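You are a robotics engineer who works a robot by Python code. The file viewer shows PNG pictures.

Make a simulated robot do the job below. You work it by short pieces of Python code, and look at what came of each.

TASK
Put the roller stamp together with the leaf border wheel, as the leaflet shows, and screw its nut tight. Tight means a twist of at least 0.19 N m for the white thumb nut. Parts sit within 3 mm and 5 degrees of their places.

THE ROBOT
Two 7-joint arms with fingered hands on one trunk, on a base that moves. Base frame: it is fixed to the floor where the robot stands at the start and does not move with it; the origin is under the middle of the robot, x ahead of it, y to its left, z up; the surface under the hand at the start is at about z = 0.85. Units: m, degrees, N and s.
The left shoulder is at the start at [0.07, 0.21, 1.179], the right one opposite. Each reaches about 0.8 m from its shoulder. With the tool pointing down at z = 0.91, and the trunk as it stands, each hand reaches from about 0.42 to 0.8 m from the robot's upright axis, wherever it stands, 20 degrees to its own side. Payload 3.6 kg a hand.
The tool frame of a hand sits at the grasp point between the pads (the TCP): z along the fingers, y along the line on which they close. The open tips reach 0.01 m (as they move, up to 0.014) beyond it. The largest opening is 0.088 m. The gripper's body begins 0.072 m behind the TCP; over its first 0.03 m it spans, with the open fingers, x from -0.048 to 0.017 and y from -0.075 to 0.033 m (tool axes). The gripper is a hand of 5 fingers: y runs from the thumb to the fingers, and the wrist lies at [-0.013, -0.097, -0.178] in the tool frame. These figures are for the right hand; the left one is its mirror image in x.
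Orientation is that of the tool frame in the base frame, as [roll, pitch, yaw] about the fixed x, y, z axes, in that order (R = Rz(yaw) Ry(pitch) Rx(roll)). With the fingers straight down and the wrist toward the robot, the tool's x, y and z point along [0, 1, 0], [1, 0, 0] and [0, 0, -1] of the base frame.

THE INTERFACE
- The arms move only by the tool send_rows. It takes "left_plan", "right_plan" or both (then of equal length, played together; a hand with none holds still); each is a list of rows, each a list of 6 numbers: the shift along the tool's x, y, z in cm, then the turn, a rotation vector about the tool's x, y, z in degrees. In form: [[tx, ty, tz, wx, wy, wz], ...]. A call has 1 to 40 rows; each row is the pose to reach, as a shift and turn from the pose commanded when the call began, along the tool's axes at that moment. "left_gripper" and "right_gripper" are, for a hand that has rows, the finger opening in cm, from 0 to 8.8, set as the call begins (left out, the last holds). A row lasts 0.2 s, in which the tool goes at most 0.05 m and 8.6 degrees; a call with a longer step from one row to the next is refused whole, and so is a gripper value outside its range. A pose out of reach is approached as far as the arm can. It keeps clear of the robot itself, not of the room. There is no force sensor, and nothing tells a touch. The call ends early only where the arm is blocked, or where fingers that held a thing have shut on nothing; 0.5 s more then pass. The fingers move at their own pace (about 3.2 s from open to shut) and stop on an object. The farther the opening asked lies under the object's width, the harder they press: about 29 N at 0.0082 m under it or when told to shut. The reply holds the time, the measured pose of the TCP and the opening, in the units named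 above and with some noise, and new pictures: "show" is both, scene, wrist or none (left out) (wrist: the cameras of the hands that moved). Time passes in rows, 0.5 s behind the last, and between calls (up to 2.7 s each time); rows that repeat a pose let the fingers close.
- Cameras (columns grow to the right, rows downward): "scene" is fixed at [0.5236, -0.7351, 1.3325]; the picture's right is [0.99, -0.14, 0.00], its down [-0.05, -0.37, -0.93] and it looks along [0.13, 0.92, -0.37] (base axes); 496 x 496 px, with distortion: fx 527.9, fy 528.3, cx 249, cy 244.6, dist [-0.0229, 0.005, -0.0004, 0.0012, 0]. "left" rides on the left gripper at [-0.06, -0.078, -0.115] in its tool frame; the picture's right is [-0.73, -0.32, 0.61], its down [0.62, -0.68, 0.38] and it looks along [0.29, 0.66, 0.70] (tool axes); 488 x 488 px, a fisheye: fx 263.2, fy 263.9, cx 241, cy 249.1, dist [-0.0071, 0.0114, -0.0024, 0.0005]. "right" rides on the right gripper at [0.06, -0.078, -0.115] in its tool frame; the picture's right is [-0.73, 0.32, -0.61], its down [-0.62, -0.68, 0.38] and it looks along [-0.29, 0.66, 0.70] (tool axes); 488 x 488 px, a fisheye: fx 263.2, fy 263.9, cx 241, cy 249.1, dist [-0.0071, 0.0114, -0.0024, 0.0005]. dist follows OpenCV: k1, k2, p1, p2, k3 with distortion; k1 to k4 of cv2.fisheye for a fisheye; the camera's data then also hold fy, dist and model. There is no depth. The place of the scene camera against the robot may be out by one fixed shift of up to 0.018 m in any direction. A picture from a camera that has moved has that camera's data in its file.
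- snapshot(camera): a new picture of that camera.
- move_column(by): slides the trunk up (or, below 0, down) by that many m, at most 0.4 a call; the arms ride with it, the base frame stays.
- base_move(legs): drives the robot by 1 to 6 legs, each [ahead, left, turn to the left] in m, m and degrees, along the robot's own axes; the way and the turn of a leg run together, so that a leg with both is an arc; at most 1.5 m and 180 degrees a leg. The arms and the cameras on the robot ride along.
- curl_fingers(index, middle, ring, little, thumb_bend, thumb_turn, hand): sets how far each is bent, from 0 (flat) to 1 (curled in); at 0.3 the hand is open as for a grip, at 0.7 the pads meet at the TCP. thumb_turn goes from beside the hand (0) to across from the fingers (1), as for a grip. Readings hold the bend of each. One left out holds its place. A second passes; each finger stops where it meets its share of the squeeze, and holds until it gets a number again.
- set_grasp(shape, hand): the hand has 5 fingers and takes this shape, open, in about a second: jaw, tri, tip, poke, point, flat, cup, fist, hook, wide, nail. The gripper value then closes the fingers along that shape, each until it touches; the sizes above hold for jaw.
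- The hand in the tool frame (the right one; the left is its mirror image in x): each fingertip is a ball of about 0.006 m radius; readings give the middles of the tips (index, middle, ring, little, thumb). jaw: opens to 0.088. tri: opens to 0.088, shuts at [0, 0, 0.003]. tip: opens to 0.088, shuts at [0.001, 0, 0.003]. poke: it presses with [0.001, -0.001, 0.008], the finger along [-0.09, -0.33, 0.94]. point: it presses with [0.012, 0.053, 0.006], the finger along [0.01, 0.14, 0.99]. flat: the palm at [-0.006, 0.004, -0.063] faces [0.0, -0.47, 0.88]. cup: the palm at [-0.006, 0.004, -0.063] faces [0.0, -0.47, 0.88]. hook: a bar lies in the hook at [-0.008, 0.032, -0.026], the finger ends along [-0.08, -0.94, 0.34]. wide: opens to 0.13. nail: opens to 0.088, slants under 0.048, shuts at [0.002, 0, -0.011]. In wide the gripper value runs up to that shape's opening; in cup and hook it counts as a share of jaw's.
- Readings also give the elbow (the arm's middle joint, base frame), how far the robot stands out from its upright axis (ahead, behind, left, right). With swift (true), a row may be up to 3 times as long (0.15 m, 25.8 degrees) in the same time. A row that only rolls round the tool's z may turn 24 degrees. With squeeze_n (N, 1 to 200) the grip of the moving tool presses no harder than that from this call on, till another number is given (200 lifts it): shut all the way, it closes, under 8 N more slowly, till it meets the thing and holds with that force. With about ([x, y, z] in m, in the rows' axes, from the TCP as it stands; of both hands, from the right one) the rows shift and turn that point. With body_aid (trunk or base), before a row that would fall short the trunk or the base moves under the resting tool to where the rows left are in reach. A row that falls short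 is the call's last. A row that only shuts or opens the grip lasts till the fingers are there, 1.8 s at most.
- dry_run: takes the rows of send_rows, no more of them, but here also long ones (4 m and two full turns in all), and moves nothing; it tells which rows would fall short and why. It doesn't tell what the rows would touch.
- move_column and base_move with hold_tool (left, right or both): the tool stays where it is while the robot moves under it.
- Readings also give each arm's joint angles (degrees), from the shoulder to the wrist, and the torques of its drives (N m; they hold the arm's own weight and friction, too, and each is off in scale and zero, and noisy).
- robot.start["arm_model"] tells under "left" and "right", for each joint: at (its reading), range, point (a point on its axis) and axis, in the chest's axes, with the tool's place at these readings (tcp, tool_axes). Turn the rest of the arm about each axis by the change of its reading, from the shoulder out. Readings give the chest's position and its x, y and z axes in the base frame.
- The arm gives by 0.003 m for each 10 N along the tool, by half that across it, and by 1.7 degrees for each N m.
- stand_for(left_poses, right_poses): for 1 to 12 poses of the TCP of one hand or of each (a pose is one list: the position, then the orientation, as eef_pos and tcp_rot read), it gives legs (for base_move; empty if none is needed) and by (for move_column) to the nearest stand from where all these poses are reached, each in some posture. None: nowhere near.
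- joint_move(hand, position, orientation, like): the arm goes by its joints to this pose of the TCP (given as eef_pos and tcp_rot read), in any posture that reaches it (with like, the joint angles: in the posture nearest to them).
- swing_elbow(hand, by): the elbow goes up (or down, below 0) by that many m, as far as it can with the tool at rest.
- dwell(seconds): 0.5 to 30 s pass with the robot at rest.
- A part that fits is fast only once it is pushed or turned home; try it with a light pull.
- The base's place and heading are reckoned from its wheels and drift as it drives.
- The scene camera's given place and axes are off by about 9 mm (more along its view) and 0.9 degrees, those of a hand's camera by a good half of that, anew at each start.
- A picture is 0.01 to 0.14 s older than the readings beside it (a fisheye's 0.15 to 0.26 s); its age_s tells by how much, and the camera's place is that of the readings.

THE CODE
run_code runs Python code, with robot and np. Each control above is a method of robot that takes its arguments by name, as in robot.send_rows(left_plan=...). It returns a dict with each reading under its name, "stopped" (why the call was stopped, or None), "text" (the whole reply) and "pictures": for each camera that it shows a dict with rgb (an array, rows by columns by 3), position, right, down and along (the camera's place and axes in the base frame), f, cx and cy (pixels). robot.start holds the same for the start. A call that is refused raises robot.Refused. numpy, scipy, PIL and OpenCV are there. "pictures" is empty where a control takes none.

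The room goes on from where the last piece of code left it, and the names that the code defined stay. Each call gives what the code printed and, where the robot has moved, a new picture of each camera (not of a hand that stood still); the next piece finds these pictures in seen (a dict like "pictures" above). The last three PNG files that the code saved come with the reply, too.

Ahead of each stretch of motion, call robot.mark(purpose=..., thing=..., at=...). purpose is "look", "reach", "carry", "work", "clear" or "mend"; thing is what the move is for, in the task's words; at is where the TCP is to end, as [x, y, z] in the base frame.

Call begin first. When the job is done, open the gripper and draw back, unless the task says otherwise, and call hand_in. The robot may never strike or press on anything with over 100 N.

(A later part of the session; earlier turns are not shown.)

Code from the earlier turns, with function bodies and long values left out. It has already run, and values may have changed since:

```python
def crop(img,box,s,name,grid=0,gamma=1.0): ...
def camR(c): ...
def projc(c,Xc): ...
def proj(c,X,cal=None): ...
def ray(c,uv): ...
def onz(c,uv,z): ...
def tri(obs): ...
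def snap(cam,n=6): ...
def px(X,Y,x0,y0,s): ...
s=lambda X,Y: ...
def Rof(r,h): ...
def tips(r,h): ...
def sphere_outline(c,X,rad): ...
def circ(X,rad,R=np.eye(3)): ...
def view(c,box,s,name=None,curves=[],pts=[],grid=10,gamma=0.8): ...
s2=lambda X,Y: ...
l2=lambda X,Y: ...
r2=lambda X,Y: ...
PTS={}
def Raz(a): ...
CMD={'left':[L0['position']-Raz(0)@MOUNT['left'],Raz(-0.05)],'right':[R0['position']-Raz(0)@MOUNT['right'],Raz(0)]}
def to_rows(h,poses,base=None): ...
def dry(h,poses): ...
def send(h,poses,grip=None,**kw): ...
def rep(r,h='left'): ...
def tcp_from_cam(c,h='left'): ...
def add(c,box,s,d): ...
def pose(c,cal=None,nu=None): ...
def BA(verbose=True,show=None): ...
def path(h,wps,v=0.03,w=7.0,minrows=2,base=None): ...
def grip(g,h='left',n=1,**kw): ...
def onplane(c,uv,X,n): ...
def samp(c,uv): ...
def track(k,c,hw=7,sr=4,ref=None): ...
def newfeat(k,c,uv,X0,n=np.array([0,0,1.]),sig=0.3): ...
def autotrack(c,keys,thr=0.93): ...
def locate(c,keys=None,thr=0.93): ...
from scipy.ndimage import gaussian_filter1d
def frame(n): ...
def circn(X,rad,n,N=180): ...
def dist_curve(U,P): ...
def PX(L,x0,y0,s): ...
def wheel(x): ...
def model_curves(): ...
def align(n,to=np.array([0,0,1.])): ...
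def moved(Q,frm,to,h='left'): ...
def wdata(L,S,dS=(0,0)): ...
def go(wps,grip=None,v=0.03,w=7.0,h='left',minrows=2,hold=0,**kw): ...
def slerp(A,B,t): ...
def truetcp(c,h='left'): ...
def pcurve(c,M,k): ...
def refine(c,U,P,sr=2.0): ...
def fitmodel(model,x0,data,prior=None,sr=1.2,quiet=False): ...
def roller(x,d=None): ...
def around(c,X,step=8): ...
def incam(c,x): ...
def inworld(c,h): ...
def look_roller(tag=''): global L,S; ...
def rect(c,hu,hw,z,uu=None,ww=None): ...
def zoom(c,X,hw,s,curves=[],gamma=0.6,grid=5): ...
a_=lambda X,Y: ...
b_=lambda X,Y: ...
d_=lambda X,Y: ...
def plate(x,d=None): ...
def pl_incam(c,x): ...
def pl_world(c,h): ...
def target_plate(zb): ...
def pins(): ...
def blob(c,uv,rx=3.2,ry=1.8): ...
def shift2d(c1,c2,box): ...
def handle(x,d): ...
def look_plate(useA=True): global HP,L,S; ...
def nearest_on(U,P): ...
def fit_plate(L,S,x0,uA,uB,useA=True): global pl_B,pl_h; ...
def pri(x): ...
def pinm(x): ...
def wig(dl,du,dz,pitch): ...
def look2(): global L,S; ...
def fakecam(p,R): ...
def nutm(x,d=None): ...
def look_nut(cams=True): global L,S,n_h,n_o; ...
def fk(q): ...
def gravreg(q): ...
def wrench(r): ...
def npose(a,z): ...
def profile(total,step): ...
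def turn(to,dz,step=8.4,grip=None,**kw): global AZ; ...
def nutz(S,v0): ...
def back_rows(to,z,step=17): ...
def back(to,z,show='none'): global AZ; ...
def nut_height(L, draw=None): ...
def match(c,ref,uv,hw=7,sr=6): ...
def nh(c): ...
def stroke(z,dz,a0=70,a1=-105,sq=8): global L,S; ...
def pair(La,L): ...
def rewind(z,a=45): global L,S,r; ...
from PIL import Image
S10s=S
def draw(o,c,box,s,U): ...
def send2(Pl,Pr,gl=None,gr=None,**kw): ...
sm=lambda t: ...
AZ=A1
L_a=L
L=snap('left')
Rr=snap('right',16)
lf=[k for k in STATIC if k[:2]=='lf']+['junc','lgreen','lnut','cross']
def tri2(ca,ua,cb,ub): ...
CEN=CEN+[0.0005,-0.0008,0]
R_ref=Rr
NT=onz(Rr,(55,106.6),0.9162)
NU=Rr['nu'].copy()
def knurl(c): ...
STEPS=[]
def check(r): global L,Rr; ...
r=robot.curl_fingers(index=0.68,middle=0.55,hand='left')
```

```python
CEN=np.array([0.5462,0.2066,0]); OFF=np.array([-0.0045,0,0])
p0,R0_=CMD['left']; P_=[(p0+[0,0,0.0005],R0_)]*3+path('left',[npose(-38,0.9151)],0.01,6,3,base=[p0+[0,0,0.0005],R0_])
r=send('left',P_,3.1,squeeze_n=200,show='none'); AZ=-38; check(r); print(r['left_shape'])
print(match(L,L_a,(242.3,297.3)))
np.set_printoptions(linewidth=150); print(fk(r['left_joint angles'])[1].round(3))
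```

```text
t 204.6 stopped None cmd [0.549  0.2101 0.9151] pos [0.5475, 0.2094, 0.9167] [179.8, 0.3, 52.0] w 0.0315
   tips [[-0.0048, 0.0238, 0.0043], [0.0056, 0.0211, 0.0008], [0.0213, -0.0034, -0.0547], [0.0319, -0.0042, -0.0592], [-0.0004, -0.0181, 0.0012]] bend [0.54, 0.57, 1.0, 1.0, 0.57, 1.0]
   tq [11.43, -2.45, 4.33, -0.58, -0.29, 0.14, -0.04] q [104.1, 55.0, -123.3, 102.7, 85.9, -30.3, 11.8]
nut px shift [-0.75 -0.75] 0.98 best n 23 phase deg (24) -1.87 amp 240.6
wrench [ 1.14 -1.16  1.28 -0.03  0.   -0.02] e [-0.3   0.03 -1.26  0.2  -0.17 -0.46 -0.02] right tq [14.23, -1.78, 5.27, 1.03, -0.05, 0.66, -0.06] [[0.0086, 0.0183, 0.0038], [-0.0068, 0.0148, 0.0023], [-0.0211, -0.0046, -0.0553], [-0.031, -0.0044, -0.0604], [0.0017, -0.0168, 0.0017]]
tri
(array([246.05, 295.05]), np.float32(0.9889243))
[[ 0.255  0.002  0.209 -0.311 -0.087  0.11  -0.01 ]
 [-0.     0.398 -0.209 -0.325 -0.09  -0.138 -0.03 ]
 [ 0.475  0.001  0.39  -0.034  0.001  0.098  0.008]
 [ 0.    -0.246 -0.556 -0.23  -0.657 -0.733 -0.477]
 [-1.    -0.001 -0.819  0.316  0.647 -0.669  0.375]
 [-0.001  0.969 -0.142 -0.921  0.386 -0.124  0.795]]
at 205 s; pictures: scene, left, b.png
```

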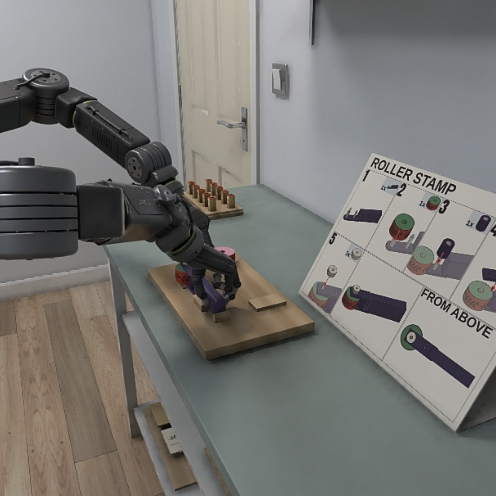

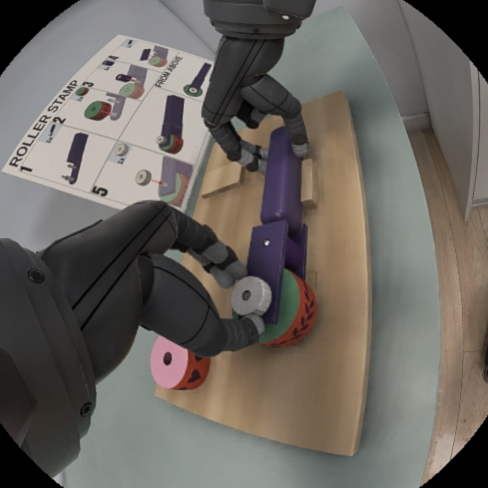

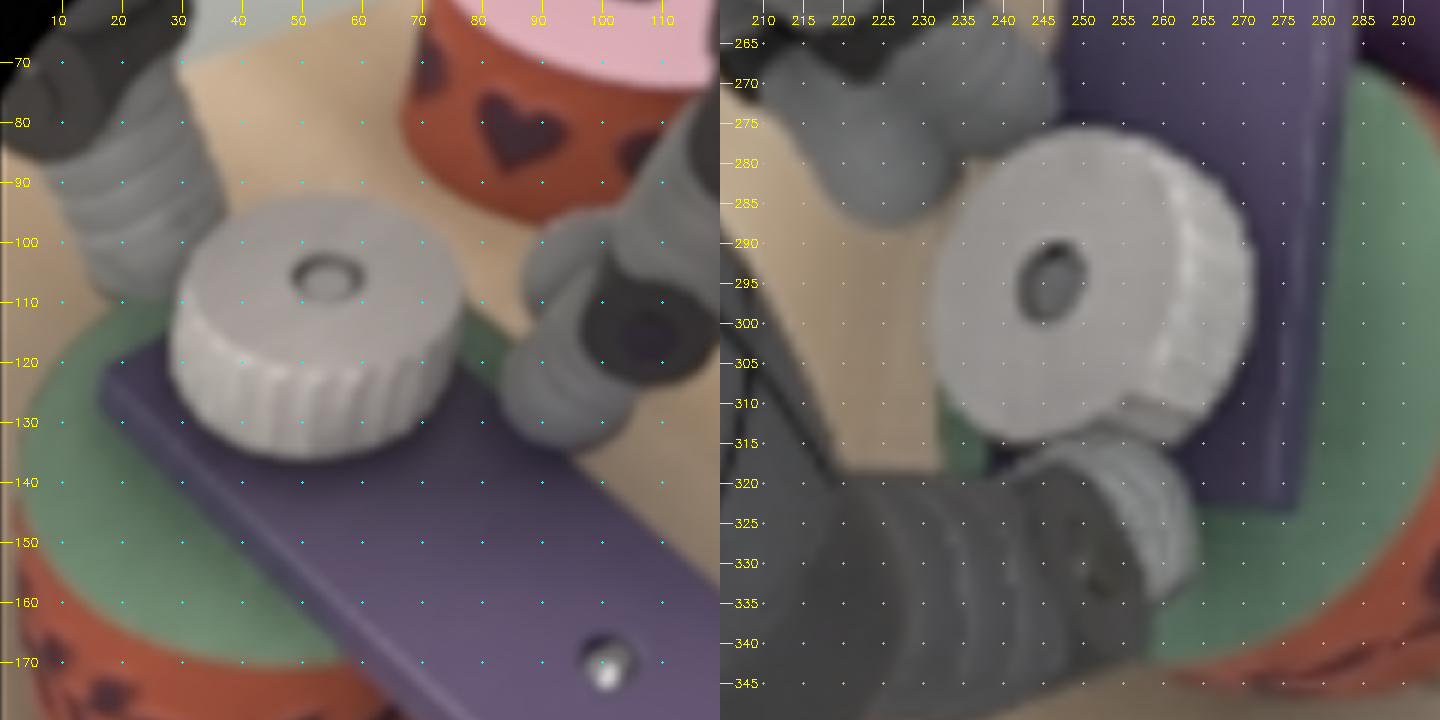

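```python
r=robot.set_grasp(shape='tri',hand='left'); rep(r)
r=send('left',[npose(AZ,0.9148)]*2,1.2,show='none'); check(r)
```

```text
t 205.4 stopped None cmd [0.549  0.2101 0.9151] pos [0.5473, 0.2091, 0.9148] [179.9, 0.2, 52.0] w 0.081
   tips [[-0.0087, 0.0484, 0.003], [0.007, 0.0492, 0.0042], [0.0211, -0.0054, -0.0475], [0.0313, -0.0071, -0.0518], [-0.0003, -0.0502, 0.0012]] bend [0.31, 0.31, 0.95, 0.96, 0.35, 0.98]
   tq [12.61, -2.34, 5.72, -0.57, -0.13, 0.52, -0.04] q [104.0, 54.9, -123.3, 102.7, 85.7, -30.4, 11.9]
t 208.0 stopped None cmd [0.549  0.2101 0.9148] pos [0.5473, 0.2101, 0.9152] [179.9, 0.2, 52.0] w 0.011
   tips [[-0.0076, 0.0166, 0.0019], [0.0079, 0.0007, 0.0], [0.0209, -0.0052, -0.054], [0.0314, -0.0062, -0.058], [0.0027, -0.0059, 0.0019]] bend [0.61, 0.73, 1.0, 1.0, 0.66, 1.0]
   tq [12.05, -5.3, 6.71, 1.54, 0.58, 1.27, 0.19] q [104.1, 55.1, -123.3, 102.6, 85.8, -30.5, 11.8]
nut px shift [-3.75  2.5 ] 0.93 best n 22 phase deg (24) -0.27 amp 262.5
wrench [ 1.72  5.95 -0.92 -0.02 -0.01 -0.02] e [ 0.33 -2.81  1.11  2.32  0.7   0.68  0.21] right tq [14.27, -3.53, 5.9, 0.7, -0.09, 0.96, 0.01] [[0.0064, 0.0188, 0.0043], [-0.0068, 0.0148, 0.0023], [-0.0211, -0.0046, -0.0553], [-0.031, -0.0044, -0.0604], [-0.0013, -0.0178, 0.0019]]
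at 208 s; pictures: scene, left, c.png
```

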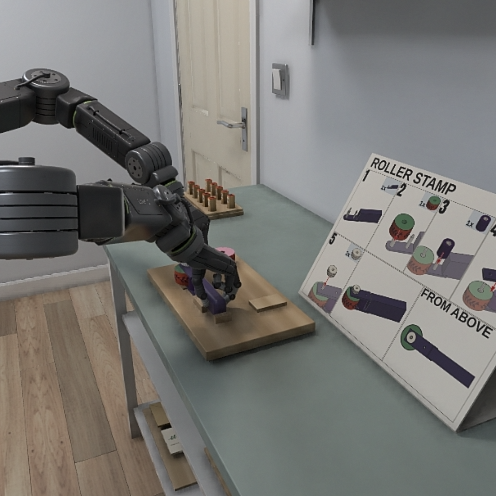

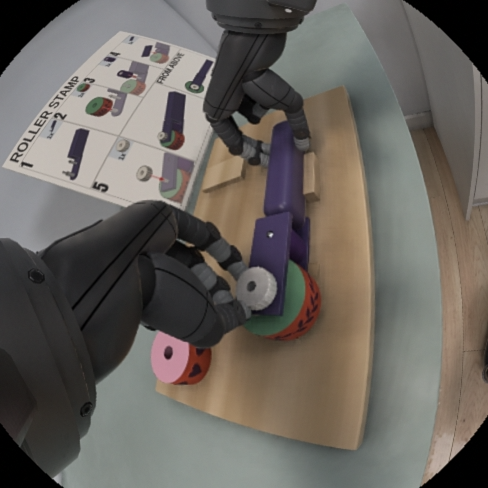

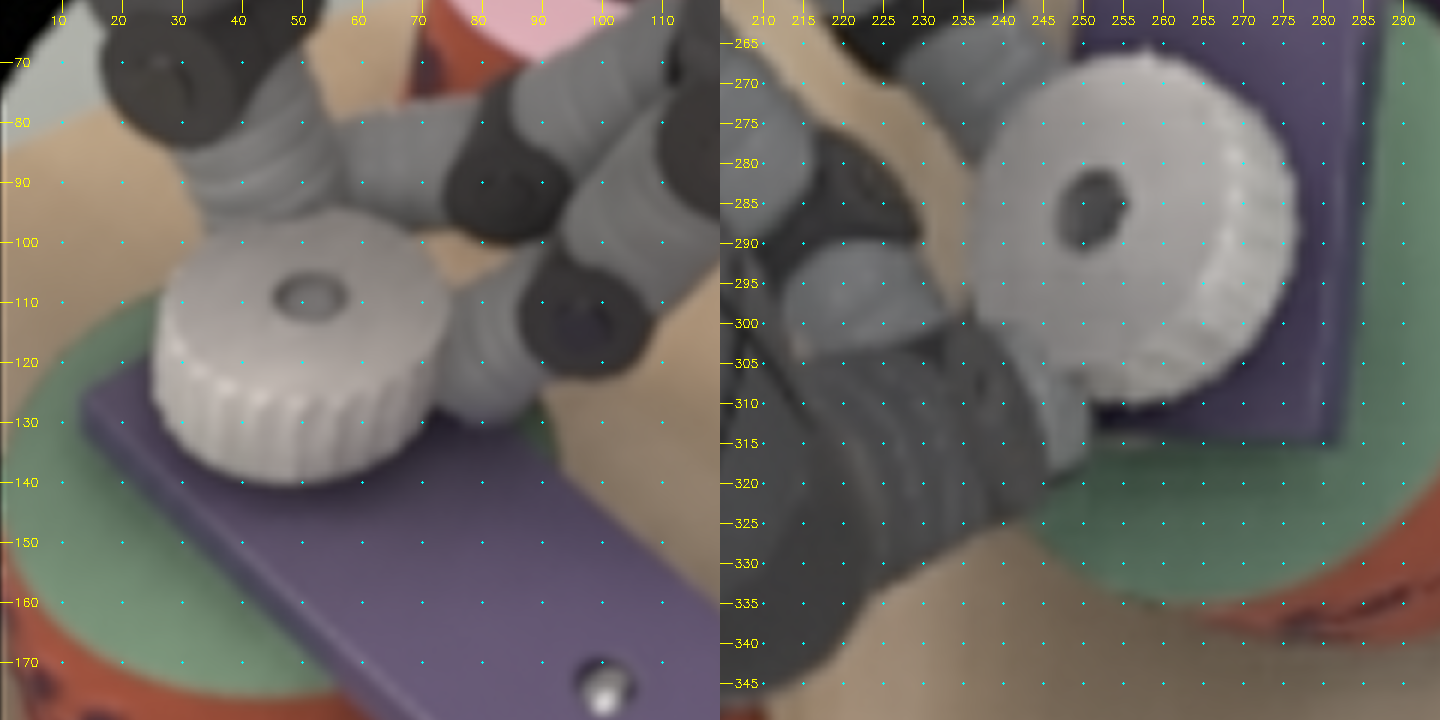

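```python
robot.mark(purpose='mend',thing='white thumb nut',at=[0.547,0.207,0.914])
r=robot.set_grasp(shape='tip',hand='left'); rep(r); check(r)
S=snap('scene',12)
for k in ['b_mm','b_pm','k2']:
    u0=proj(S10s,PTS[k])[0]; u1,sc=match(S,S10s,u0,5,9)
    a=onz(S10s,u0,PTS[k][2]);b=onz(S,u1,PTS[k][2]); print(k,(u1-u0).round(2),round(sc,2),((b-a)*1000).round(1))
def nut_in_tool(L):
    locate(L,lf,0.88); uv,sc=match(L,L_a,(242.3,297.3),7,12); X=onz(L,uv,0.9162); p,R=truetcp(L)
    print('hole',uv,round(sc,2),'nut',X,'tcp',p,'tcp-cmd',((p-CMD['left'][0])*1000).round(1),'nut in tool',((X-p)@R*1000).round(2)); return X,p,R
nut_in_tool(L)
```

```text
t 208.9 stopped None cmd [0.549  0.2101 0.9148] pos [0.5473, 0.2089, 0.9159] [-179.9, 0.2, 51.8] w 0.0746
   tips [[-0.0012, 0.048, 0.0024], [0.0068, -0.0019, -0.0386], [0.0208, -0.0069, -0.0482], [0.0312, -0.0073, -0.0534], [0.0004, -0.0472, 0.0024]] bend [0.32, 0.92, 0.96, 0.98, 0.36, 0.98]
   tq [12.13, -1.7, 5.46, -0.68, -0.12, 0.53, -0.01] q [104.1, 54.9, -123.3, 102.7, 85.7, -30.4, 11.9]
nut px shift [-2.5  1.5] 0.98 best n 22 phase deg (24) -0.73 amp 250.1
wrench [ 0.94 -0.92 -1.11  0.02  0.02 -0.02] e [ 0.39  0.77 -0.13  0.1  -0.   -0.07  0.01] right tq [14.22, -2.98, 5.5, 0.81, 0.12, 0.72, -0.12] [[0.0064, 0.0188, 0.0043], [-0.0068, 0.0148, 0.0023], [-0.0211, -0.0046, -0.0553], [-0.031, -0.0044, -0.0604], [0.0007, -0.0166, 0.002]]
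b_mm [-4.75  0.  ] 0.95 [-7.3  1.2  0. ]
b_pm [-6.   -1.25] 0.97 [-8.9  5.7  0. ]
k2 [-5.5  -0.75] 0.98 [-9.1  4.3  0. ]
located 24 ['lgreen', 'lnut', 'cross'] [ 0.1 -0.   0.2] [-0.02  0.01  0.02] rms 0.05
hole [248.05 291.3 ] 0.99 nut [0.5435 0.2032 0.9162] tcp [0.5472 0.2095 0.9145] tcp-cmd [-1.8 -0.6 -0.3] nut in tool [-7.22  1.07 -1.64]
at 211 s; pictures: scene, left, a.png
```

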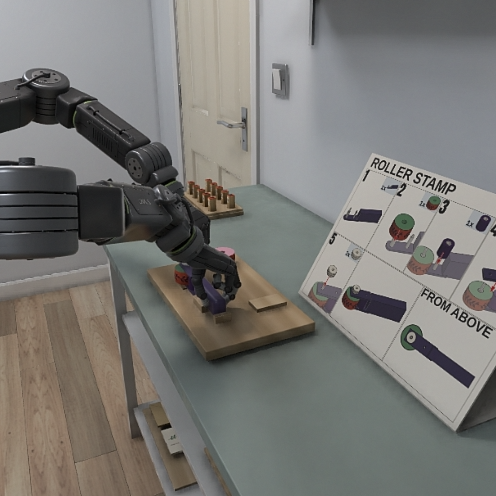

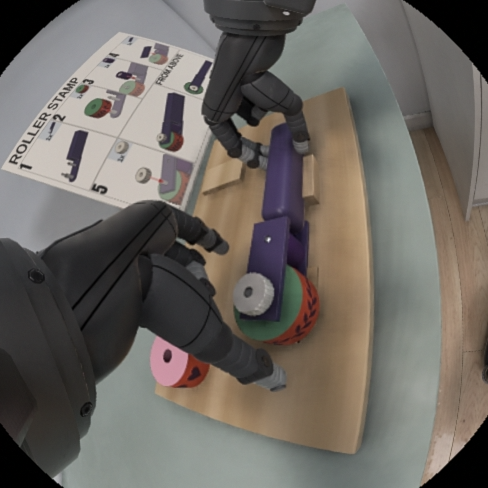

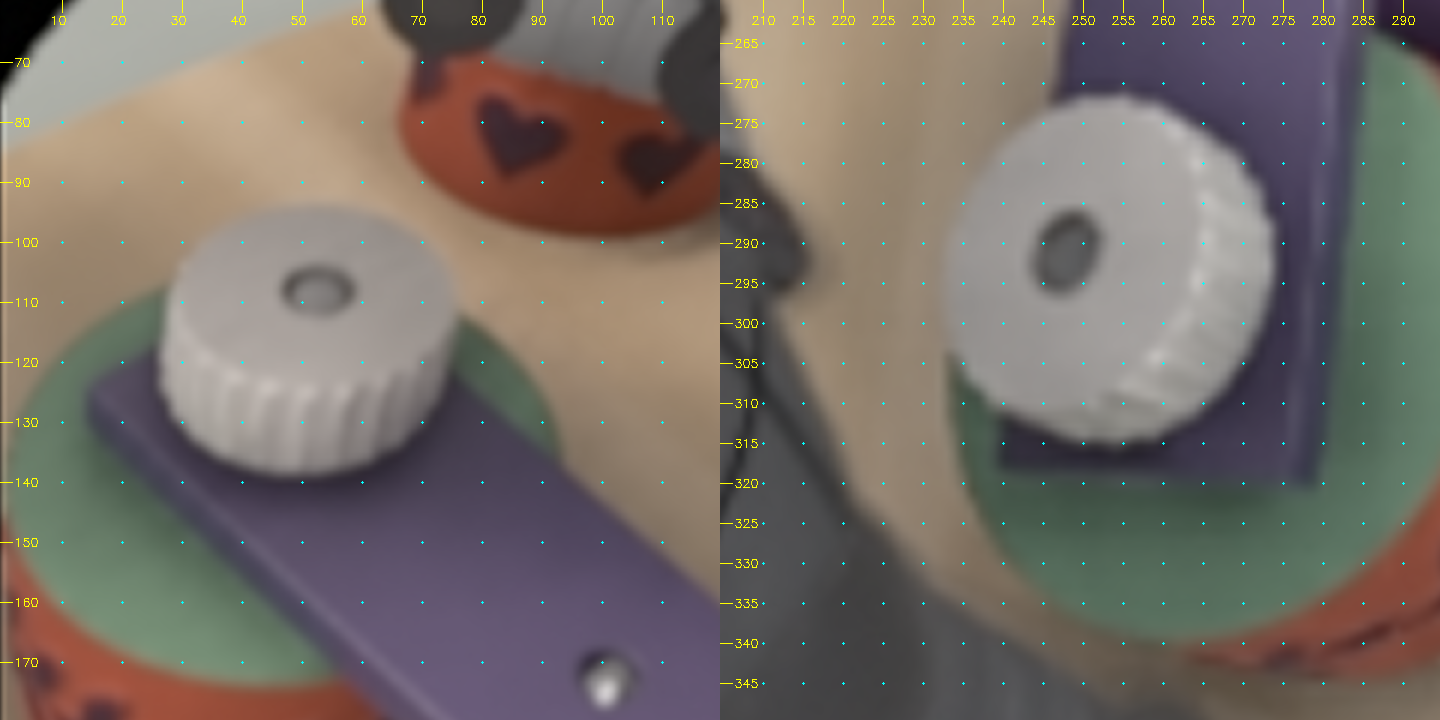

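```python
CEN=np.array([0.5435+0.0015,0.2032+0.0000,0]); OFF=np.array([0.0002,0.0010,0])
r=go([npose(-48,0.9140)],grip=3.0,minrows=7,show='none'); AZ=-48; check(r)
X,p,R=nut_in_tool(L)
T=p+np.array(r['left_fingertips'])@R.T
C=X-[0,0,0.0045]
Rr['nu']=NU
locate(Rr,lf,0.88)
print(tri2(L,match(L,L_a,(242.3,297.3),7,12)[0],Rr,match(Rr,R_ref,(55,106.6),7,8)[0]))
cur=[np.linspace(C-0.03*R[:,1],C+0.03*R[:,1],20),circ(X,0.0118)]
Image.fromarray(np.hstack([view(Rr,(0,60,120,180),6,None,cur,list(T[[0,4]]),gamma=0.7,grid=10),view(L,(205,255,295,345),8,None,cur,list(T[[0,4]]),gamma=0.7,grid=5)])).save('a.png')
```

```text
t 215.0 stopped None cmd [0.5442 0.2038 0.914 ] pos [0.5439, 0.2029, 0.9157] [179.7, 0.1, 42.3] w 0.0305
   tips [[0.0011, 0.0234, 0.0033], [0.0072, -0.0033, -0.0403], [0.0207, -0.0061, -0.0469], [0.0314, -0.0077, -0.0522], [-0.0008, -0.0222, 0.0028]] bend [0.54, 0.93, 0.95, 0.96, 0.57, 1.0]
   tq [11.1, -2.42, 5.6, 0.6, 0.37, 0.42, -0.02] q [101.0, 55.3, -119.5, 100.4, 97.9, -31.7, -8.2]
nut px shift [-7.75  3.75] 0.94 best n 22 phase deg (24) -0.31 amp 267.5
wrench [ 2.75  1.22 -0.45  0.02  0.    0.09] e [-0.76 -0.3  -0.07  1.27  0.42 -0.18  0.  ] right tq [15.51, -1.68, 5.57, -0.38, -0.48, 0.58, -0.05] [[0.0069, 0.0188, 0.0047], [-0.0078, 0.0128, 0.0027], [-0.0211, -0.0046, -0.0553], [-0.031, -0.0044, -0.0604], [-0.0005, -0.0196, 0.0029]]
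located 20 ['lgreen', 'lnut', 'cross'] [-0.   1.  -0.2] [0.   0.03 0.19] rms 0.04
hole [246.05 298.05] 0.96 nut [0.5389 0.2036 0.9162] tcp [0.5434 0.2051 0.9145] tcp-cmd [-0.7  1.2  0.5] nut in tool [-4.36 -1.97 -1.75]
located 16 ['lgreen', 'cross'] [-1.2 -1.1 -0. ] [ 0.08  0.01 -0.1 ] rms 0.09
(array([0.5399, 0.2037, 0.9162]), np.float64(0.001580953012866862))
at 215 s; pictures: scene, left, b.png, a.png
```

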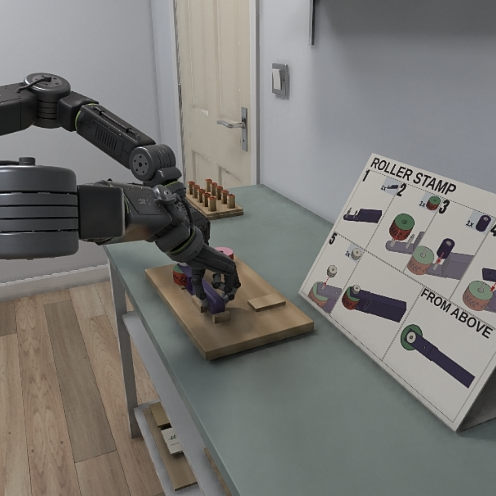

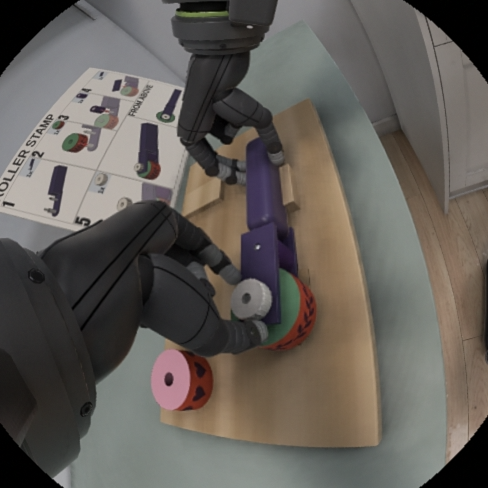

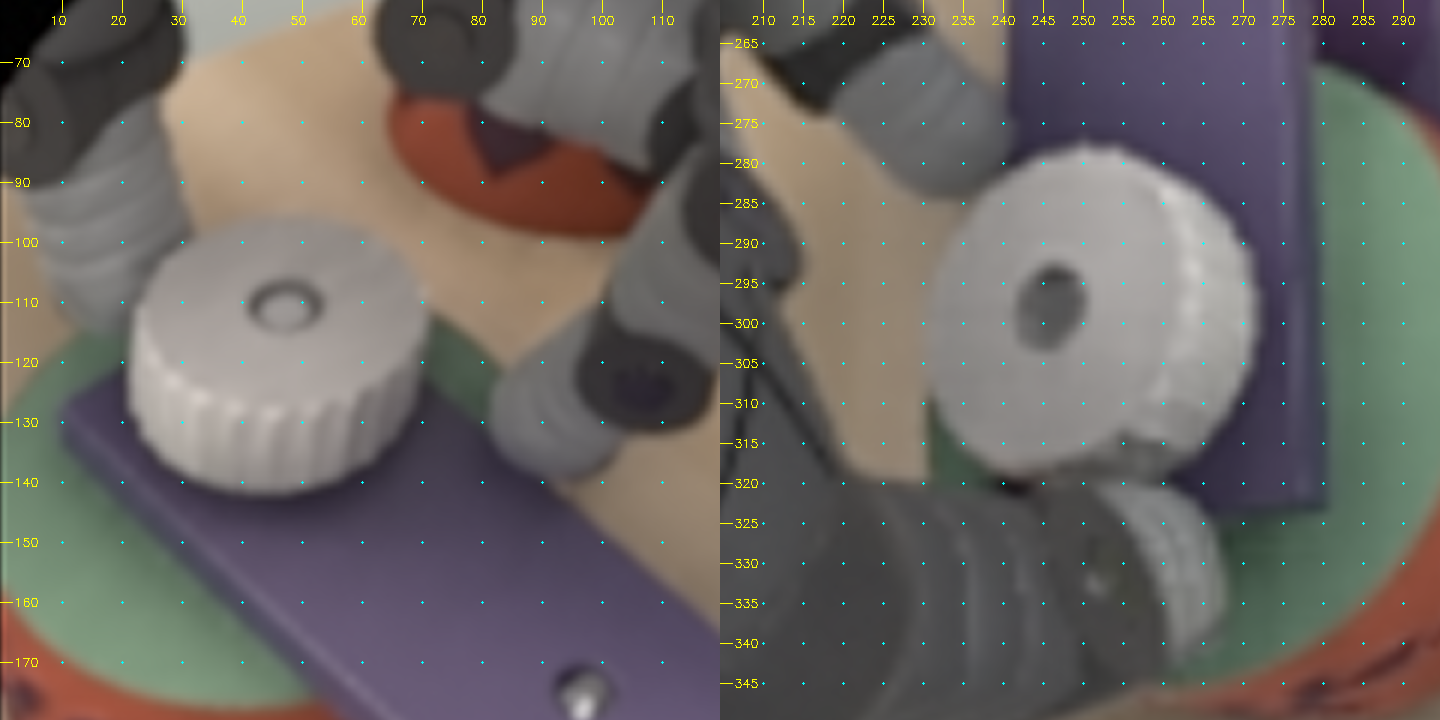

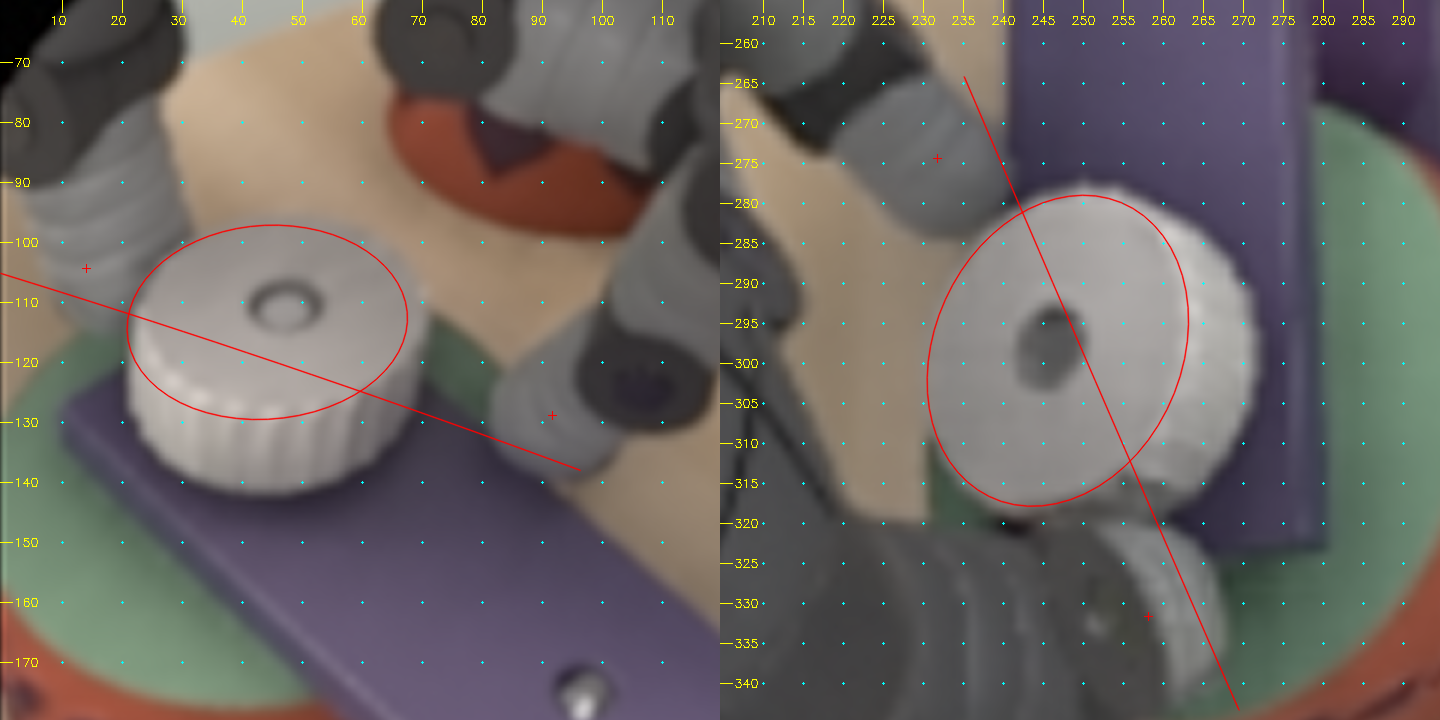

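```python
CEN=np.array([0.5411,0.2032,0])
p0,R0_=CMD['left']; pe,Re=npose(-50,0.9157)
P_=[(p0+[0.0005,0,0.0018],R0_),(p0+[0,0,0.003],R0_),((p0+pe)/2*[1,1,0]+[0,0,0.917],Raz(-49)),(pe+[0,0,0.0008],Re),(pe,Re)]
r=send('left',P_,show='none'); AZ=-50; check(r)
def centre_view():
    global X,p,R
    X,p,R=nut_in_tool(L); T=p+np.array(r['left_fingertips'])@R.T; C=X-[0,0,0.003]
    locate(Rr,lf,0.88)
    cur=[np.linspace(C-0.03*R[:,1],C+0.03*R[:,1],20),circ(X,0.0118)]
    Xr=onz(Rr,match(Rr,R_ref,(55,106.6),7,12)[0],0.9162); print('by right',Xr)
    Image.fromarray(np.hstack([view(Rr,(0,60,120,180),6,None,[c+Xr-X for c in cur],list(T[[0,4]]+Xr-X),gamma=0.7,grid=10),view(L,(205,255,295,345),8,None,cur,list(T[[0,4]]),gamma=0.7,grid=5)])).save('d.png')
centre_view()
```

```text
t 216.5 stopped None cmd [0.5403 0.2038 0.9157] pos [0.539, 0.2052, 0.9171] [179.7, 0.2, 40.2] w 0.0289
   tips [[-0.0001, 0.0209, 0.004], [0.0072, -0.0033, -0.0403], [0.0207, -0.0061, -0.0469], [0.0314, -0.0077, -0.0522], [-0.0008, -0.0222, 0.0028]] bend [0.56, 0.93, 0.95, 0.96, 0.57, 1.0]
   tq [11.53, -1.5, 5.93, -0.87, 0.07, 0.49, -0.03] q [100.4, 56.1, -118.2, 100.7, 100.3, -32.8, -12.4]
nut px shift [-7.    3.25] 0.93 best n 22 phase deg (24) -0.25 amp 290.9
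wrench [ 0.67 -0.88 -0.82  0.02 -0.01 -0.  ] e [-0.23  0.56  0.22 -0.26  0.1  -0.1  -0.01] right tq [15.39, -1.02, 5.42, -0.45, -0.48, 0.62, -0.01] [[0.0069, 0.0188, 0.0047], [-0.0078, 0.0128, 0.0027], [-0.0211, -0.0046, -0.0553], [-0.031, -0.0044, -0.0604], [-0.0007, -0.0184, 0.0022]]
located 19 ['lgreen', 'lnut', 'cross'] [-0.   0.  -0.2] [-0.01  0.04  0.25] rms 0.06
hole [240.55 299.55] 0.98 nut [0.5403 0.2044 0.9162] tcp [0.5393 0.2049 0.9166] tcp-cmd [-1.   1.1  0.9] nut in tool [0.52 1.04 0.43]
located 16 ['lgreen', 'cross'] [-1.  -1.  -0.1] [ 0.08  0.04 -0.1 ] rms 0.1
by right [0.5412 0.2046 0.9162]
at 217 s; pictures: scene, left, c.png, d.png
```

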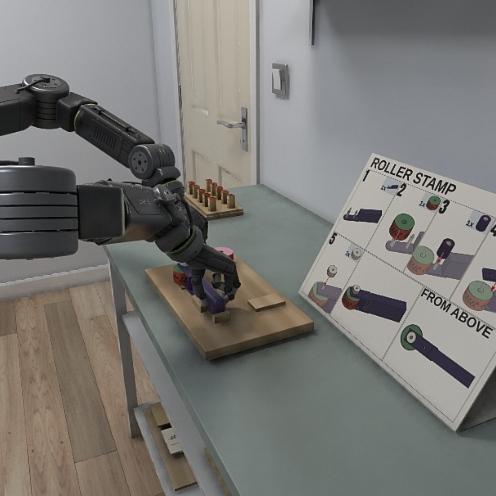

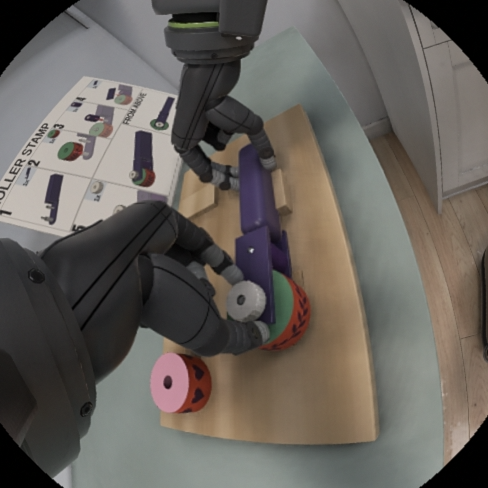

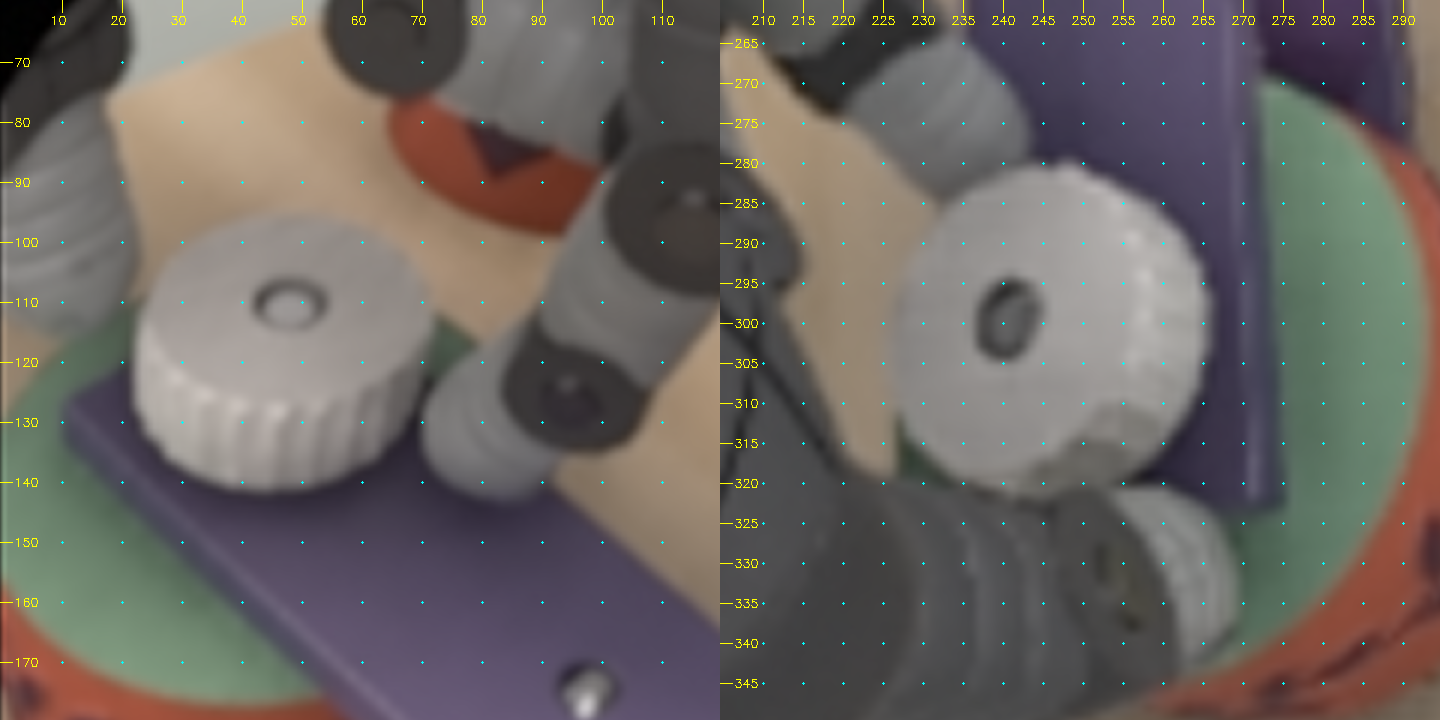

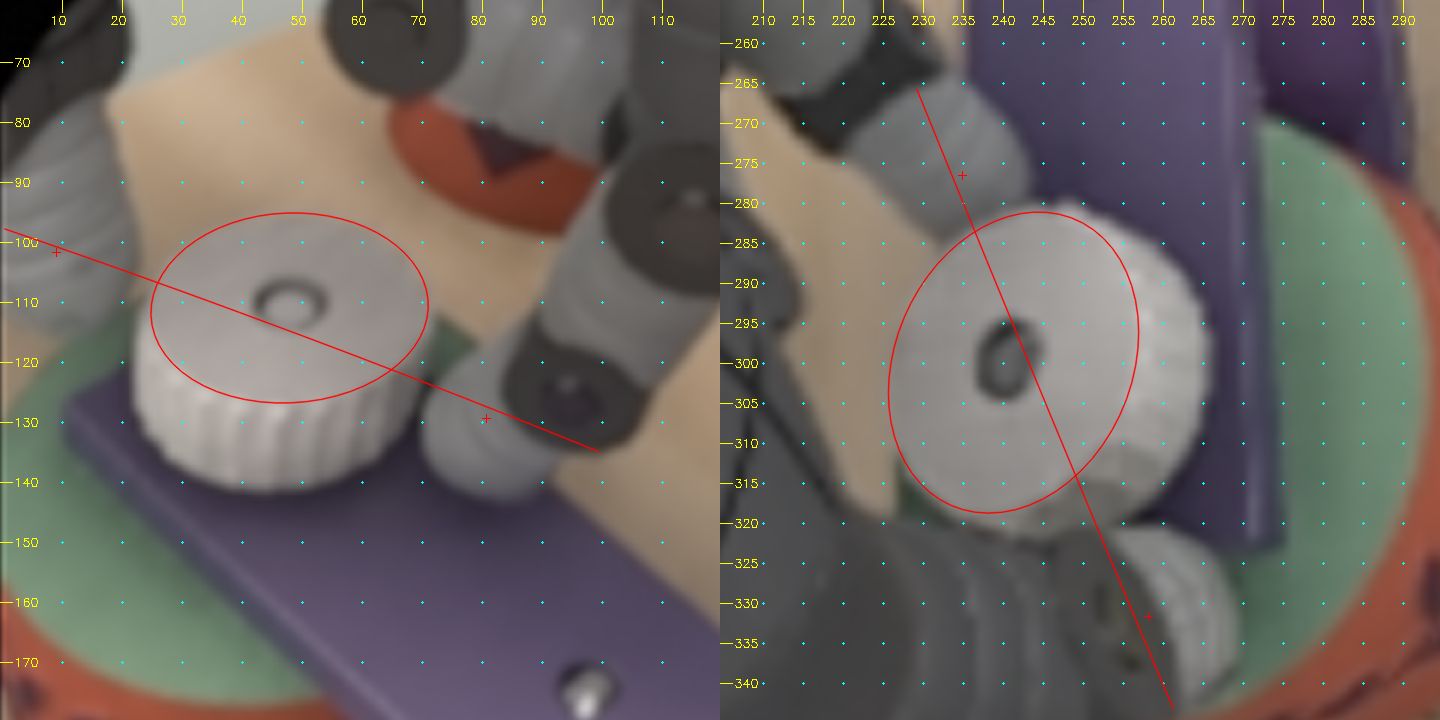

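```python
robot.mark(purpose='work',thing='white thumb nut',at=[0.5405,0.204,0.9156])
OFF=np.array([-0.0002,0.0008,0])
r=send('left',[npose(AZ,0.9156)],0,squeeze_n=22,show='none'); check(r); centre_view()
```

```text
t 218.0 stopped None cmd [0.5407 0.2039 0.9156] pos [0.539, 0.2052, 0.9169] [179.8, 0.3, 40.1] w 0.0171
   tips [[-0.0013, 0.0145, 0.0032], [0.0064, -0.0024, -0.0452], [0.0216, -0.0051, -0.051], [0.0299, -0.0069, -0.0557], [0.0011, -0.0149, 0.003]] bend [0.61, 0.98, 0.99, 1.0, 0.62, 1.0]
   tq [12.48, -1.78, 6.04, -0.76, -0.02, 0.57, 0.02] q [100.3, 56.1, -118.2, 100.6, 100.3, -32.8, -12.6]
nut px shift [-6.75  3.25] 0.91 best n 22 phase deg (24) 0.01 amp 284.3
wrench [ 0.62 -0.78 -1.67 -0.   -0.   -0.05] e [ 0.72  0.27  0.33 -0.15  0.01 -0.02  0.04] right tq [15.77, -1.2, 5.59, -0.72, -0.58, 0.56, -0.04] [[0.0069, 0.0188, 0.0047], [-0.0078, 0.0128, 0.0027], [-0.0211, -0.0046, -0.0553], [-0.031, -0.0044, -0.0604], [-0.0007, -0.0184, 0.0022]]
located 19 ['lgreen', 'lnut', 'cross'] [-0.4  0.2 -0.4] [-0.02  0.06  0.02] rms 0.08
hole [239.55 299.05] 0.96 nut [0.5404 0.2041 0.9162] tcp [0.5388 0.2047 0.9162] tcp-cmd [-2.   0.8  0.6] nut in tool [0.81 1.5  0.03]
located 16 ['lgreen', 'cross'] [-1.  -1.1 -0.1] [ 0.08  0.04 -0.09] rms 0.1
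by right [0.5414 0.2046 0.9162]
at 218 s; pictures: scene, left, a.png, d.png
```

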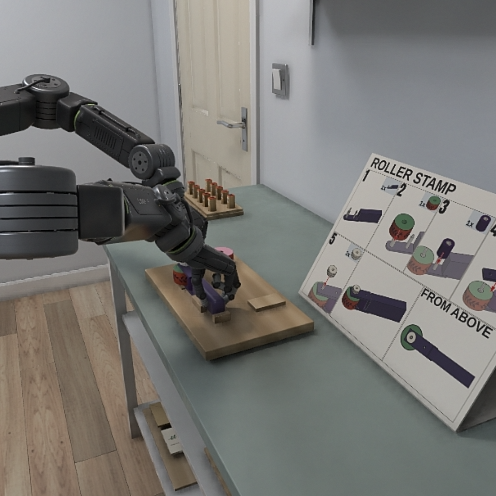

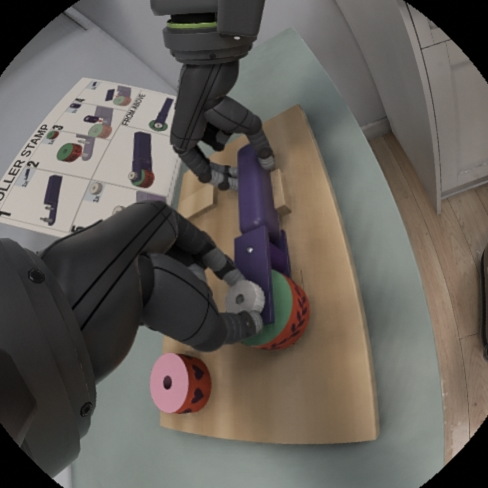

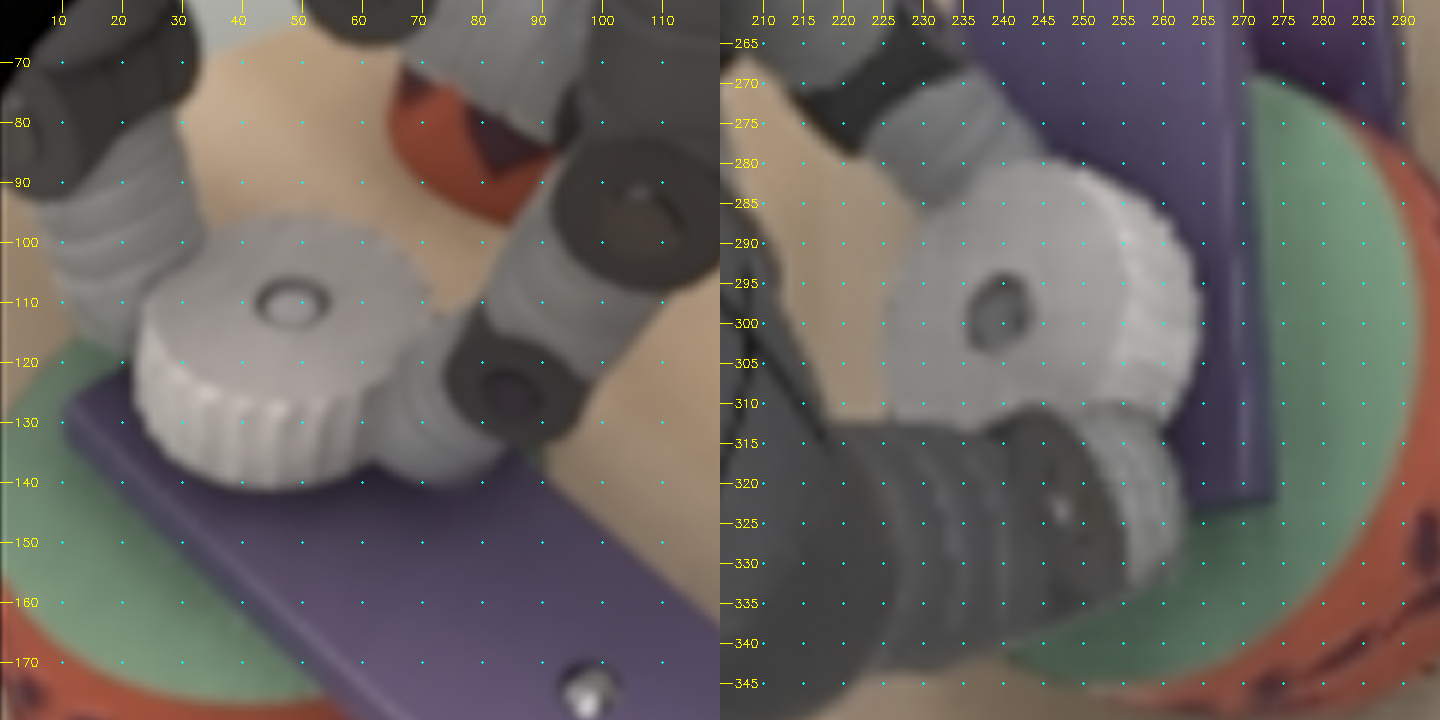

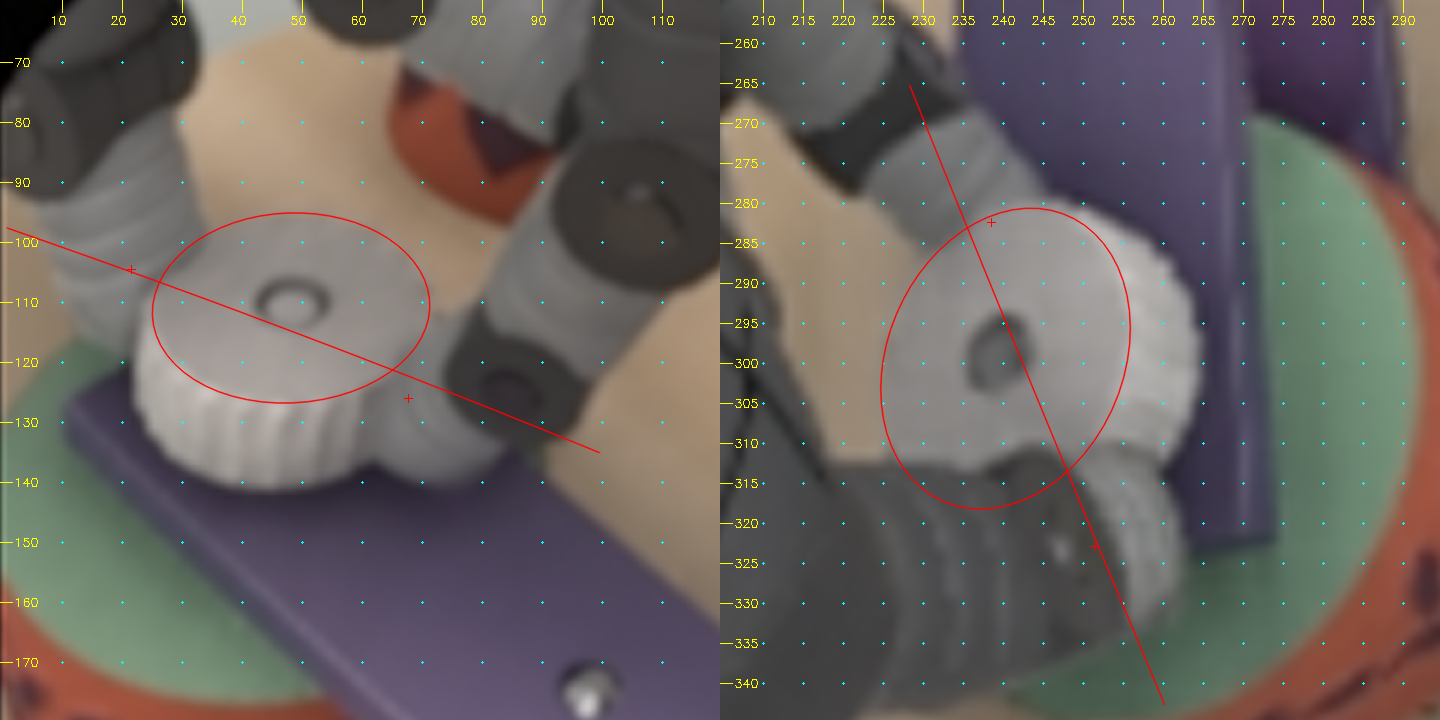

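```python
OFF=np.array([-0.0007,0.0008,0])
r=turn(-64,0,step=7,show='none'); check(r); centre_view()
```

```text
t 219.5 stopped None cmd [0.5414 0.2042 0.9156] pos [0.5412, 0.2043, 0.9158] [179.9, 0.2, 26.1] w 0.0171
   tips [[0.0, 0.0152, 0.0029], [0.0073, -0.0027, -0.0493], [0.0208, -0.0043, -0.0543], [0.0308, -0.0036, -0.0588], [-0.0038, -0.0155, 0.0021]] bend [0.61, 1.0, 1.0, 1.0, 0.62, 0.99]
   tq [12.28, -1.85, 6.44, -0.22, 0.35, 0.39, -0.01] q [94.2, 55.1, -110.0, 93.8, 114.7, -41.4, -38.9]
wrench [ 0.98  0.66 -1.29  0.   -0.02  0.05]
nut px shift [-7.25  3.5 ] 0.92 best n 22 phase deg (24) 0.32 amp 303.2
wrench [ 0.98  0.66 -1.29  0.   -0.02  0.05] e [ 0.01 -0.56  0.63  0.24  0.25 -0.09  0.01] right tq [15.48, -1.31, 5.59, -1.03, -0.65, 0.57, -0.09] [[0.0069, 0.0188, 0.0047], [-0.0078, 0.0128, 0.0027], [-0.0211, -0.0046, -0.0553], [-0.031, -0.0044, -0.0604], [-0.0007, -0.0184, 0.0022]]
located 15 ['lgreen', 'lnut', 'cross'] [ 0.   0.3 -0.7] [0.06 0.06 0.35] rms 0.38
hole [241.8 297.3] 0.97 nut [0.5402 0.2042 0.9162] tcp [0.5407 0.2059 0.916 ] tcp-cmd [-0.7  1.7  0.4] nut in tool [-1.16  1.38 -0.17]
located 16 ['lgreen', 'cross'] [-1.  -1.1 -0.1] [ 0.08  0.04 -0.09] rms 0.1
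by right [0.5411 0.2046 0.9162]
at 219 s; pictures: scene, left, b.png, d.png
```

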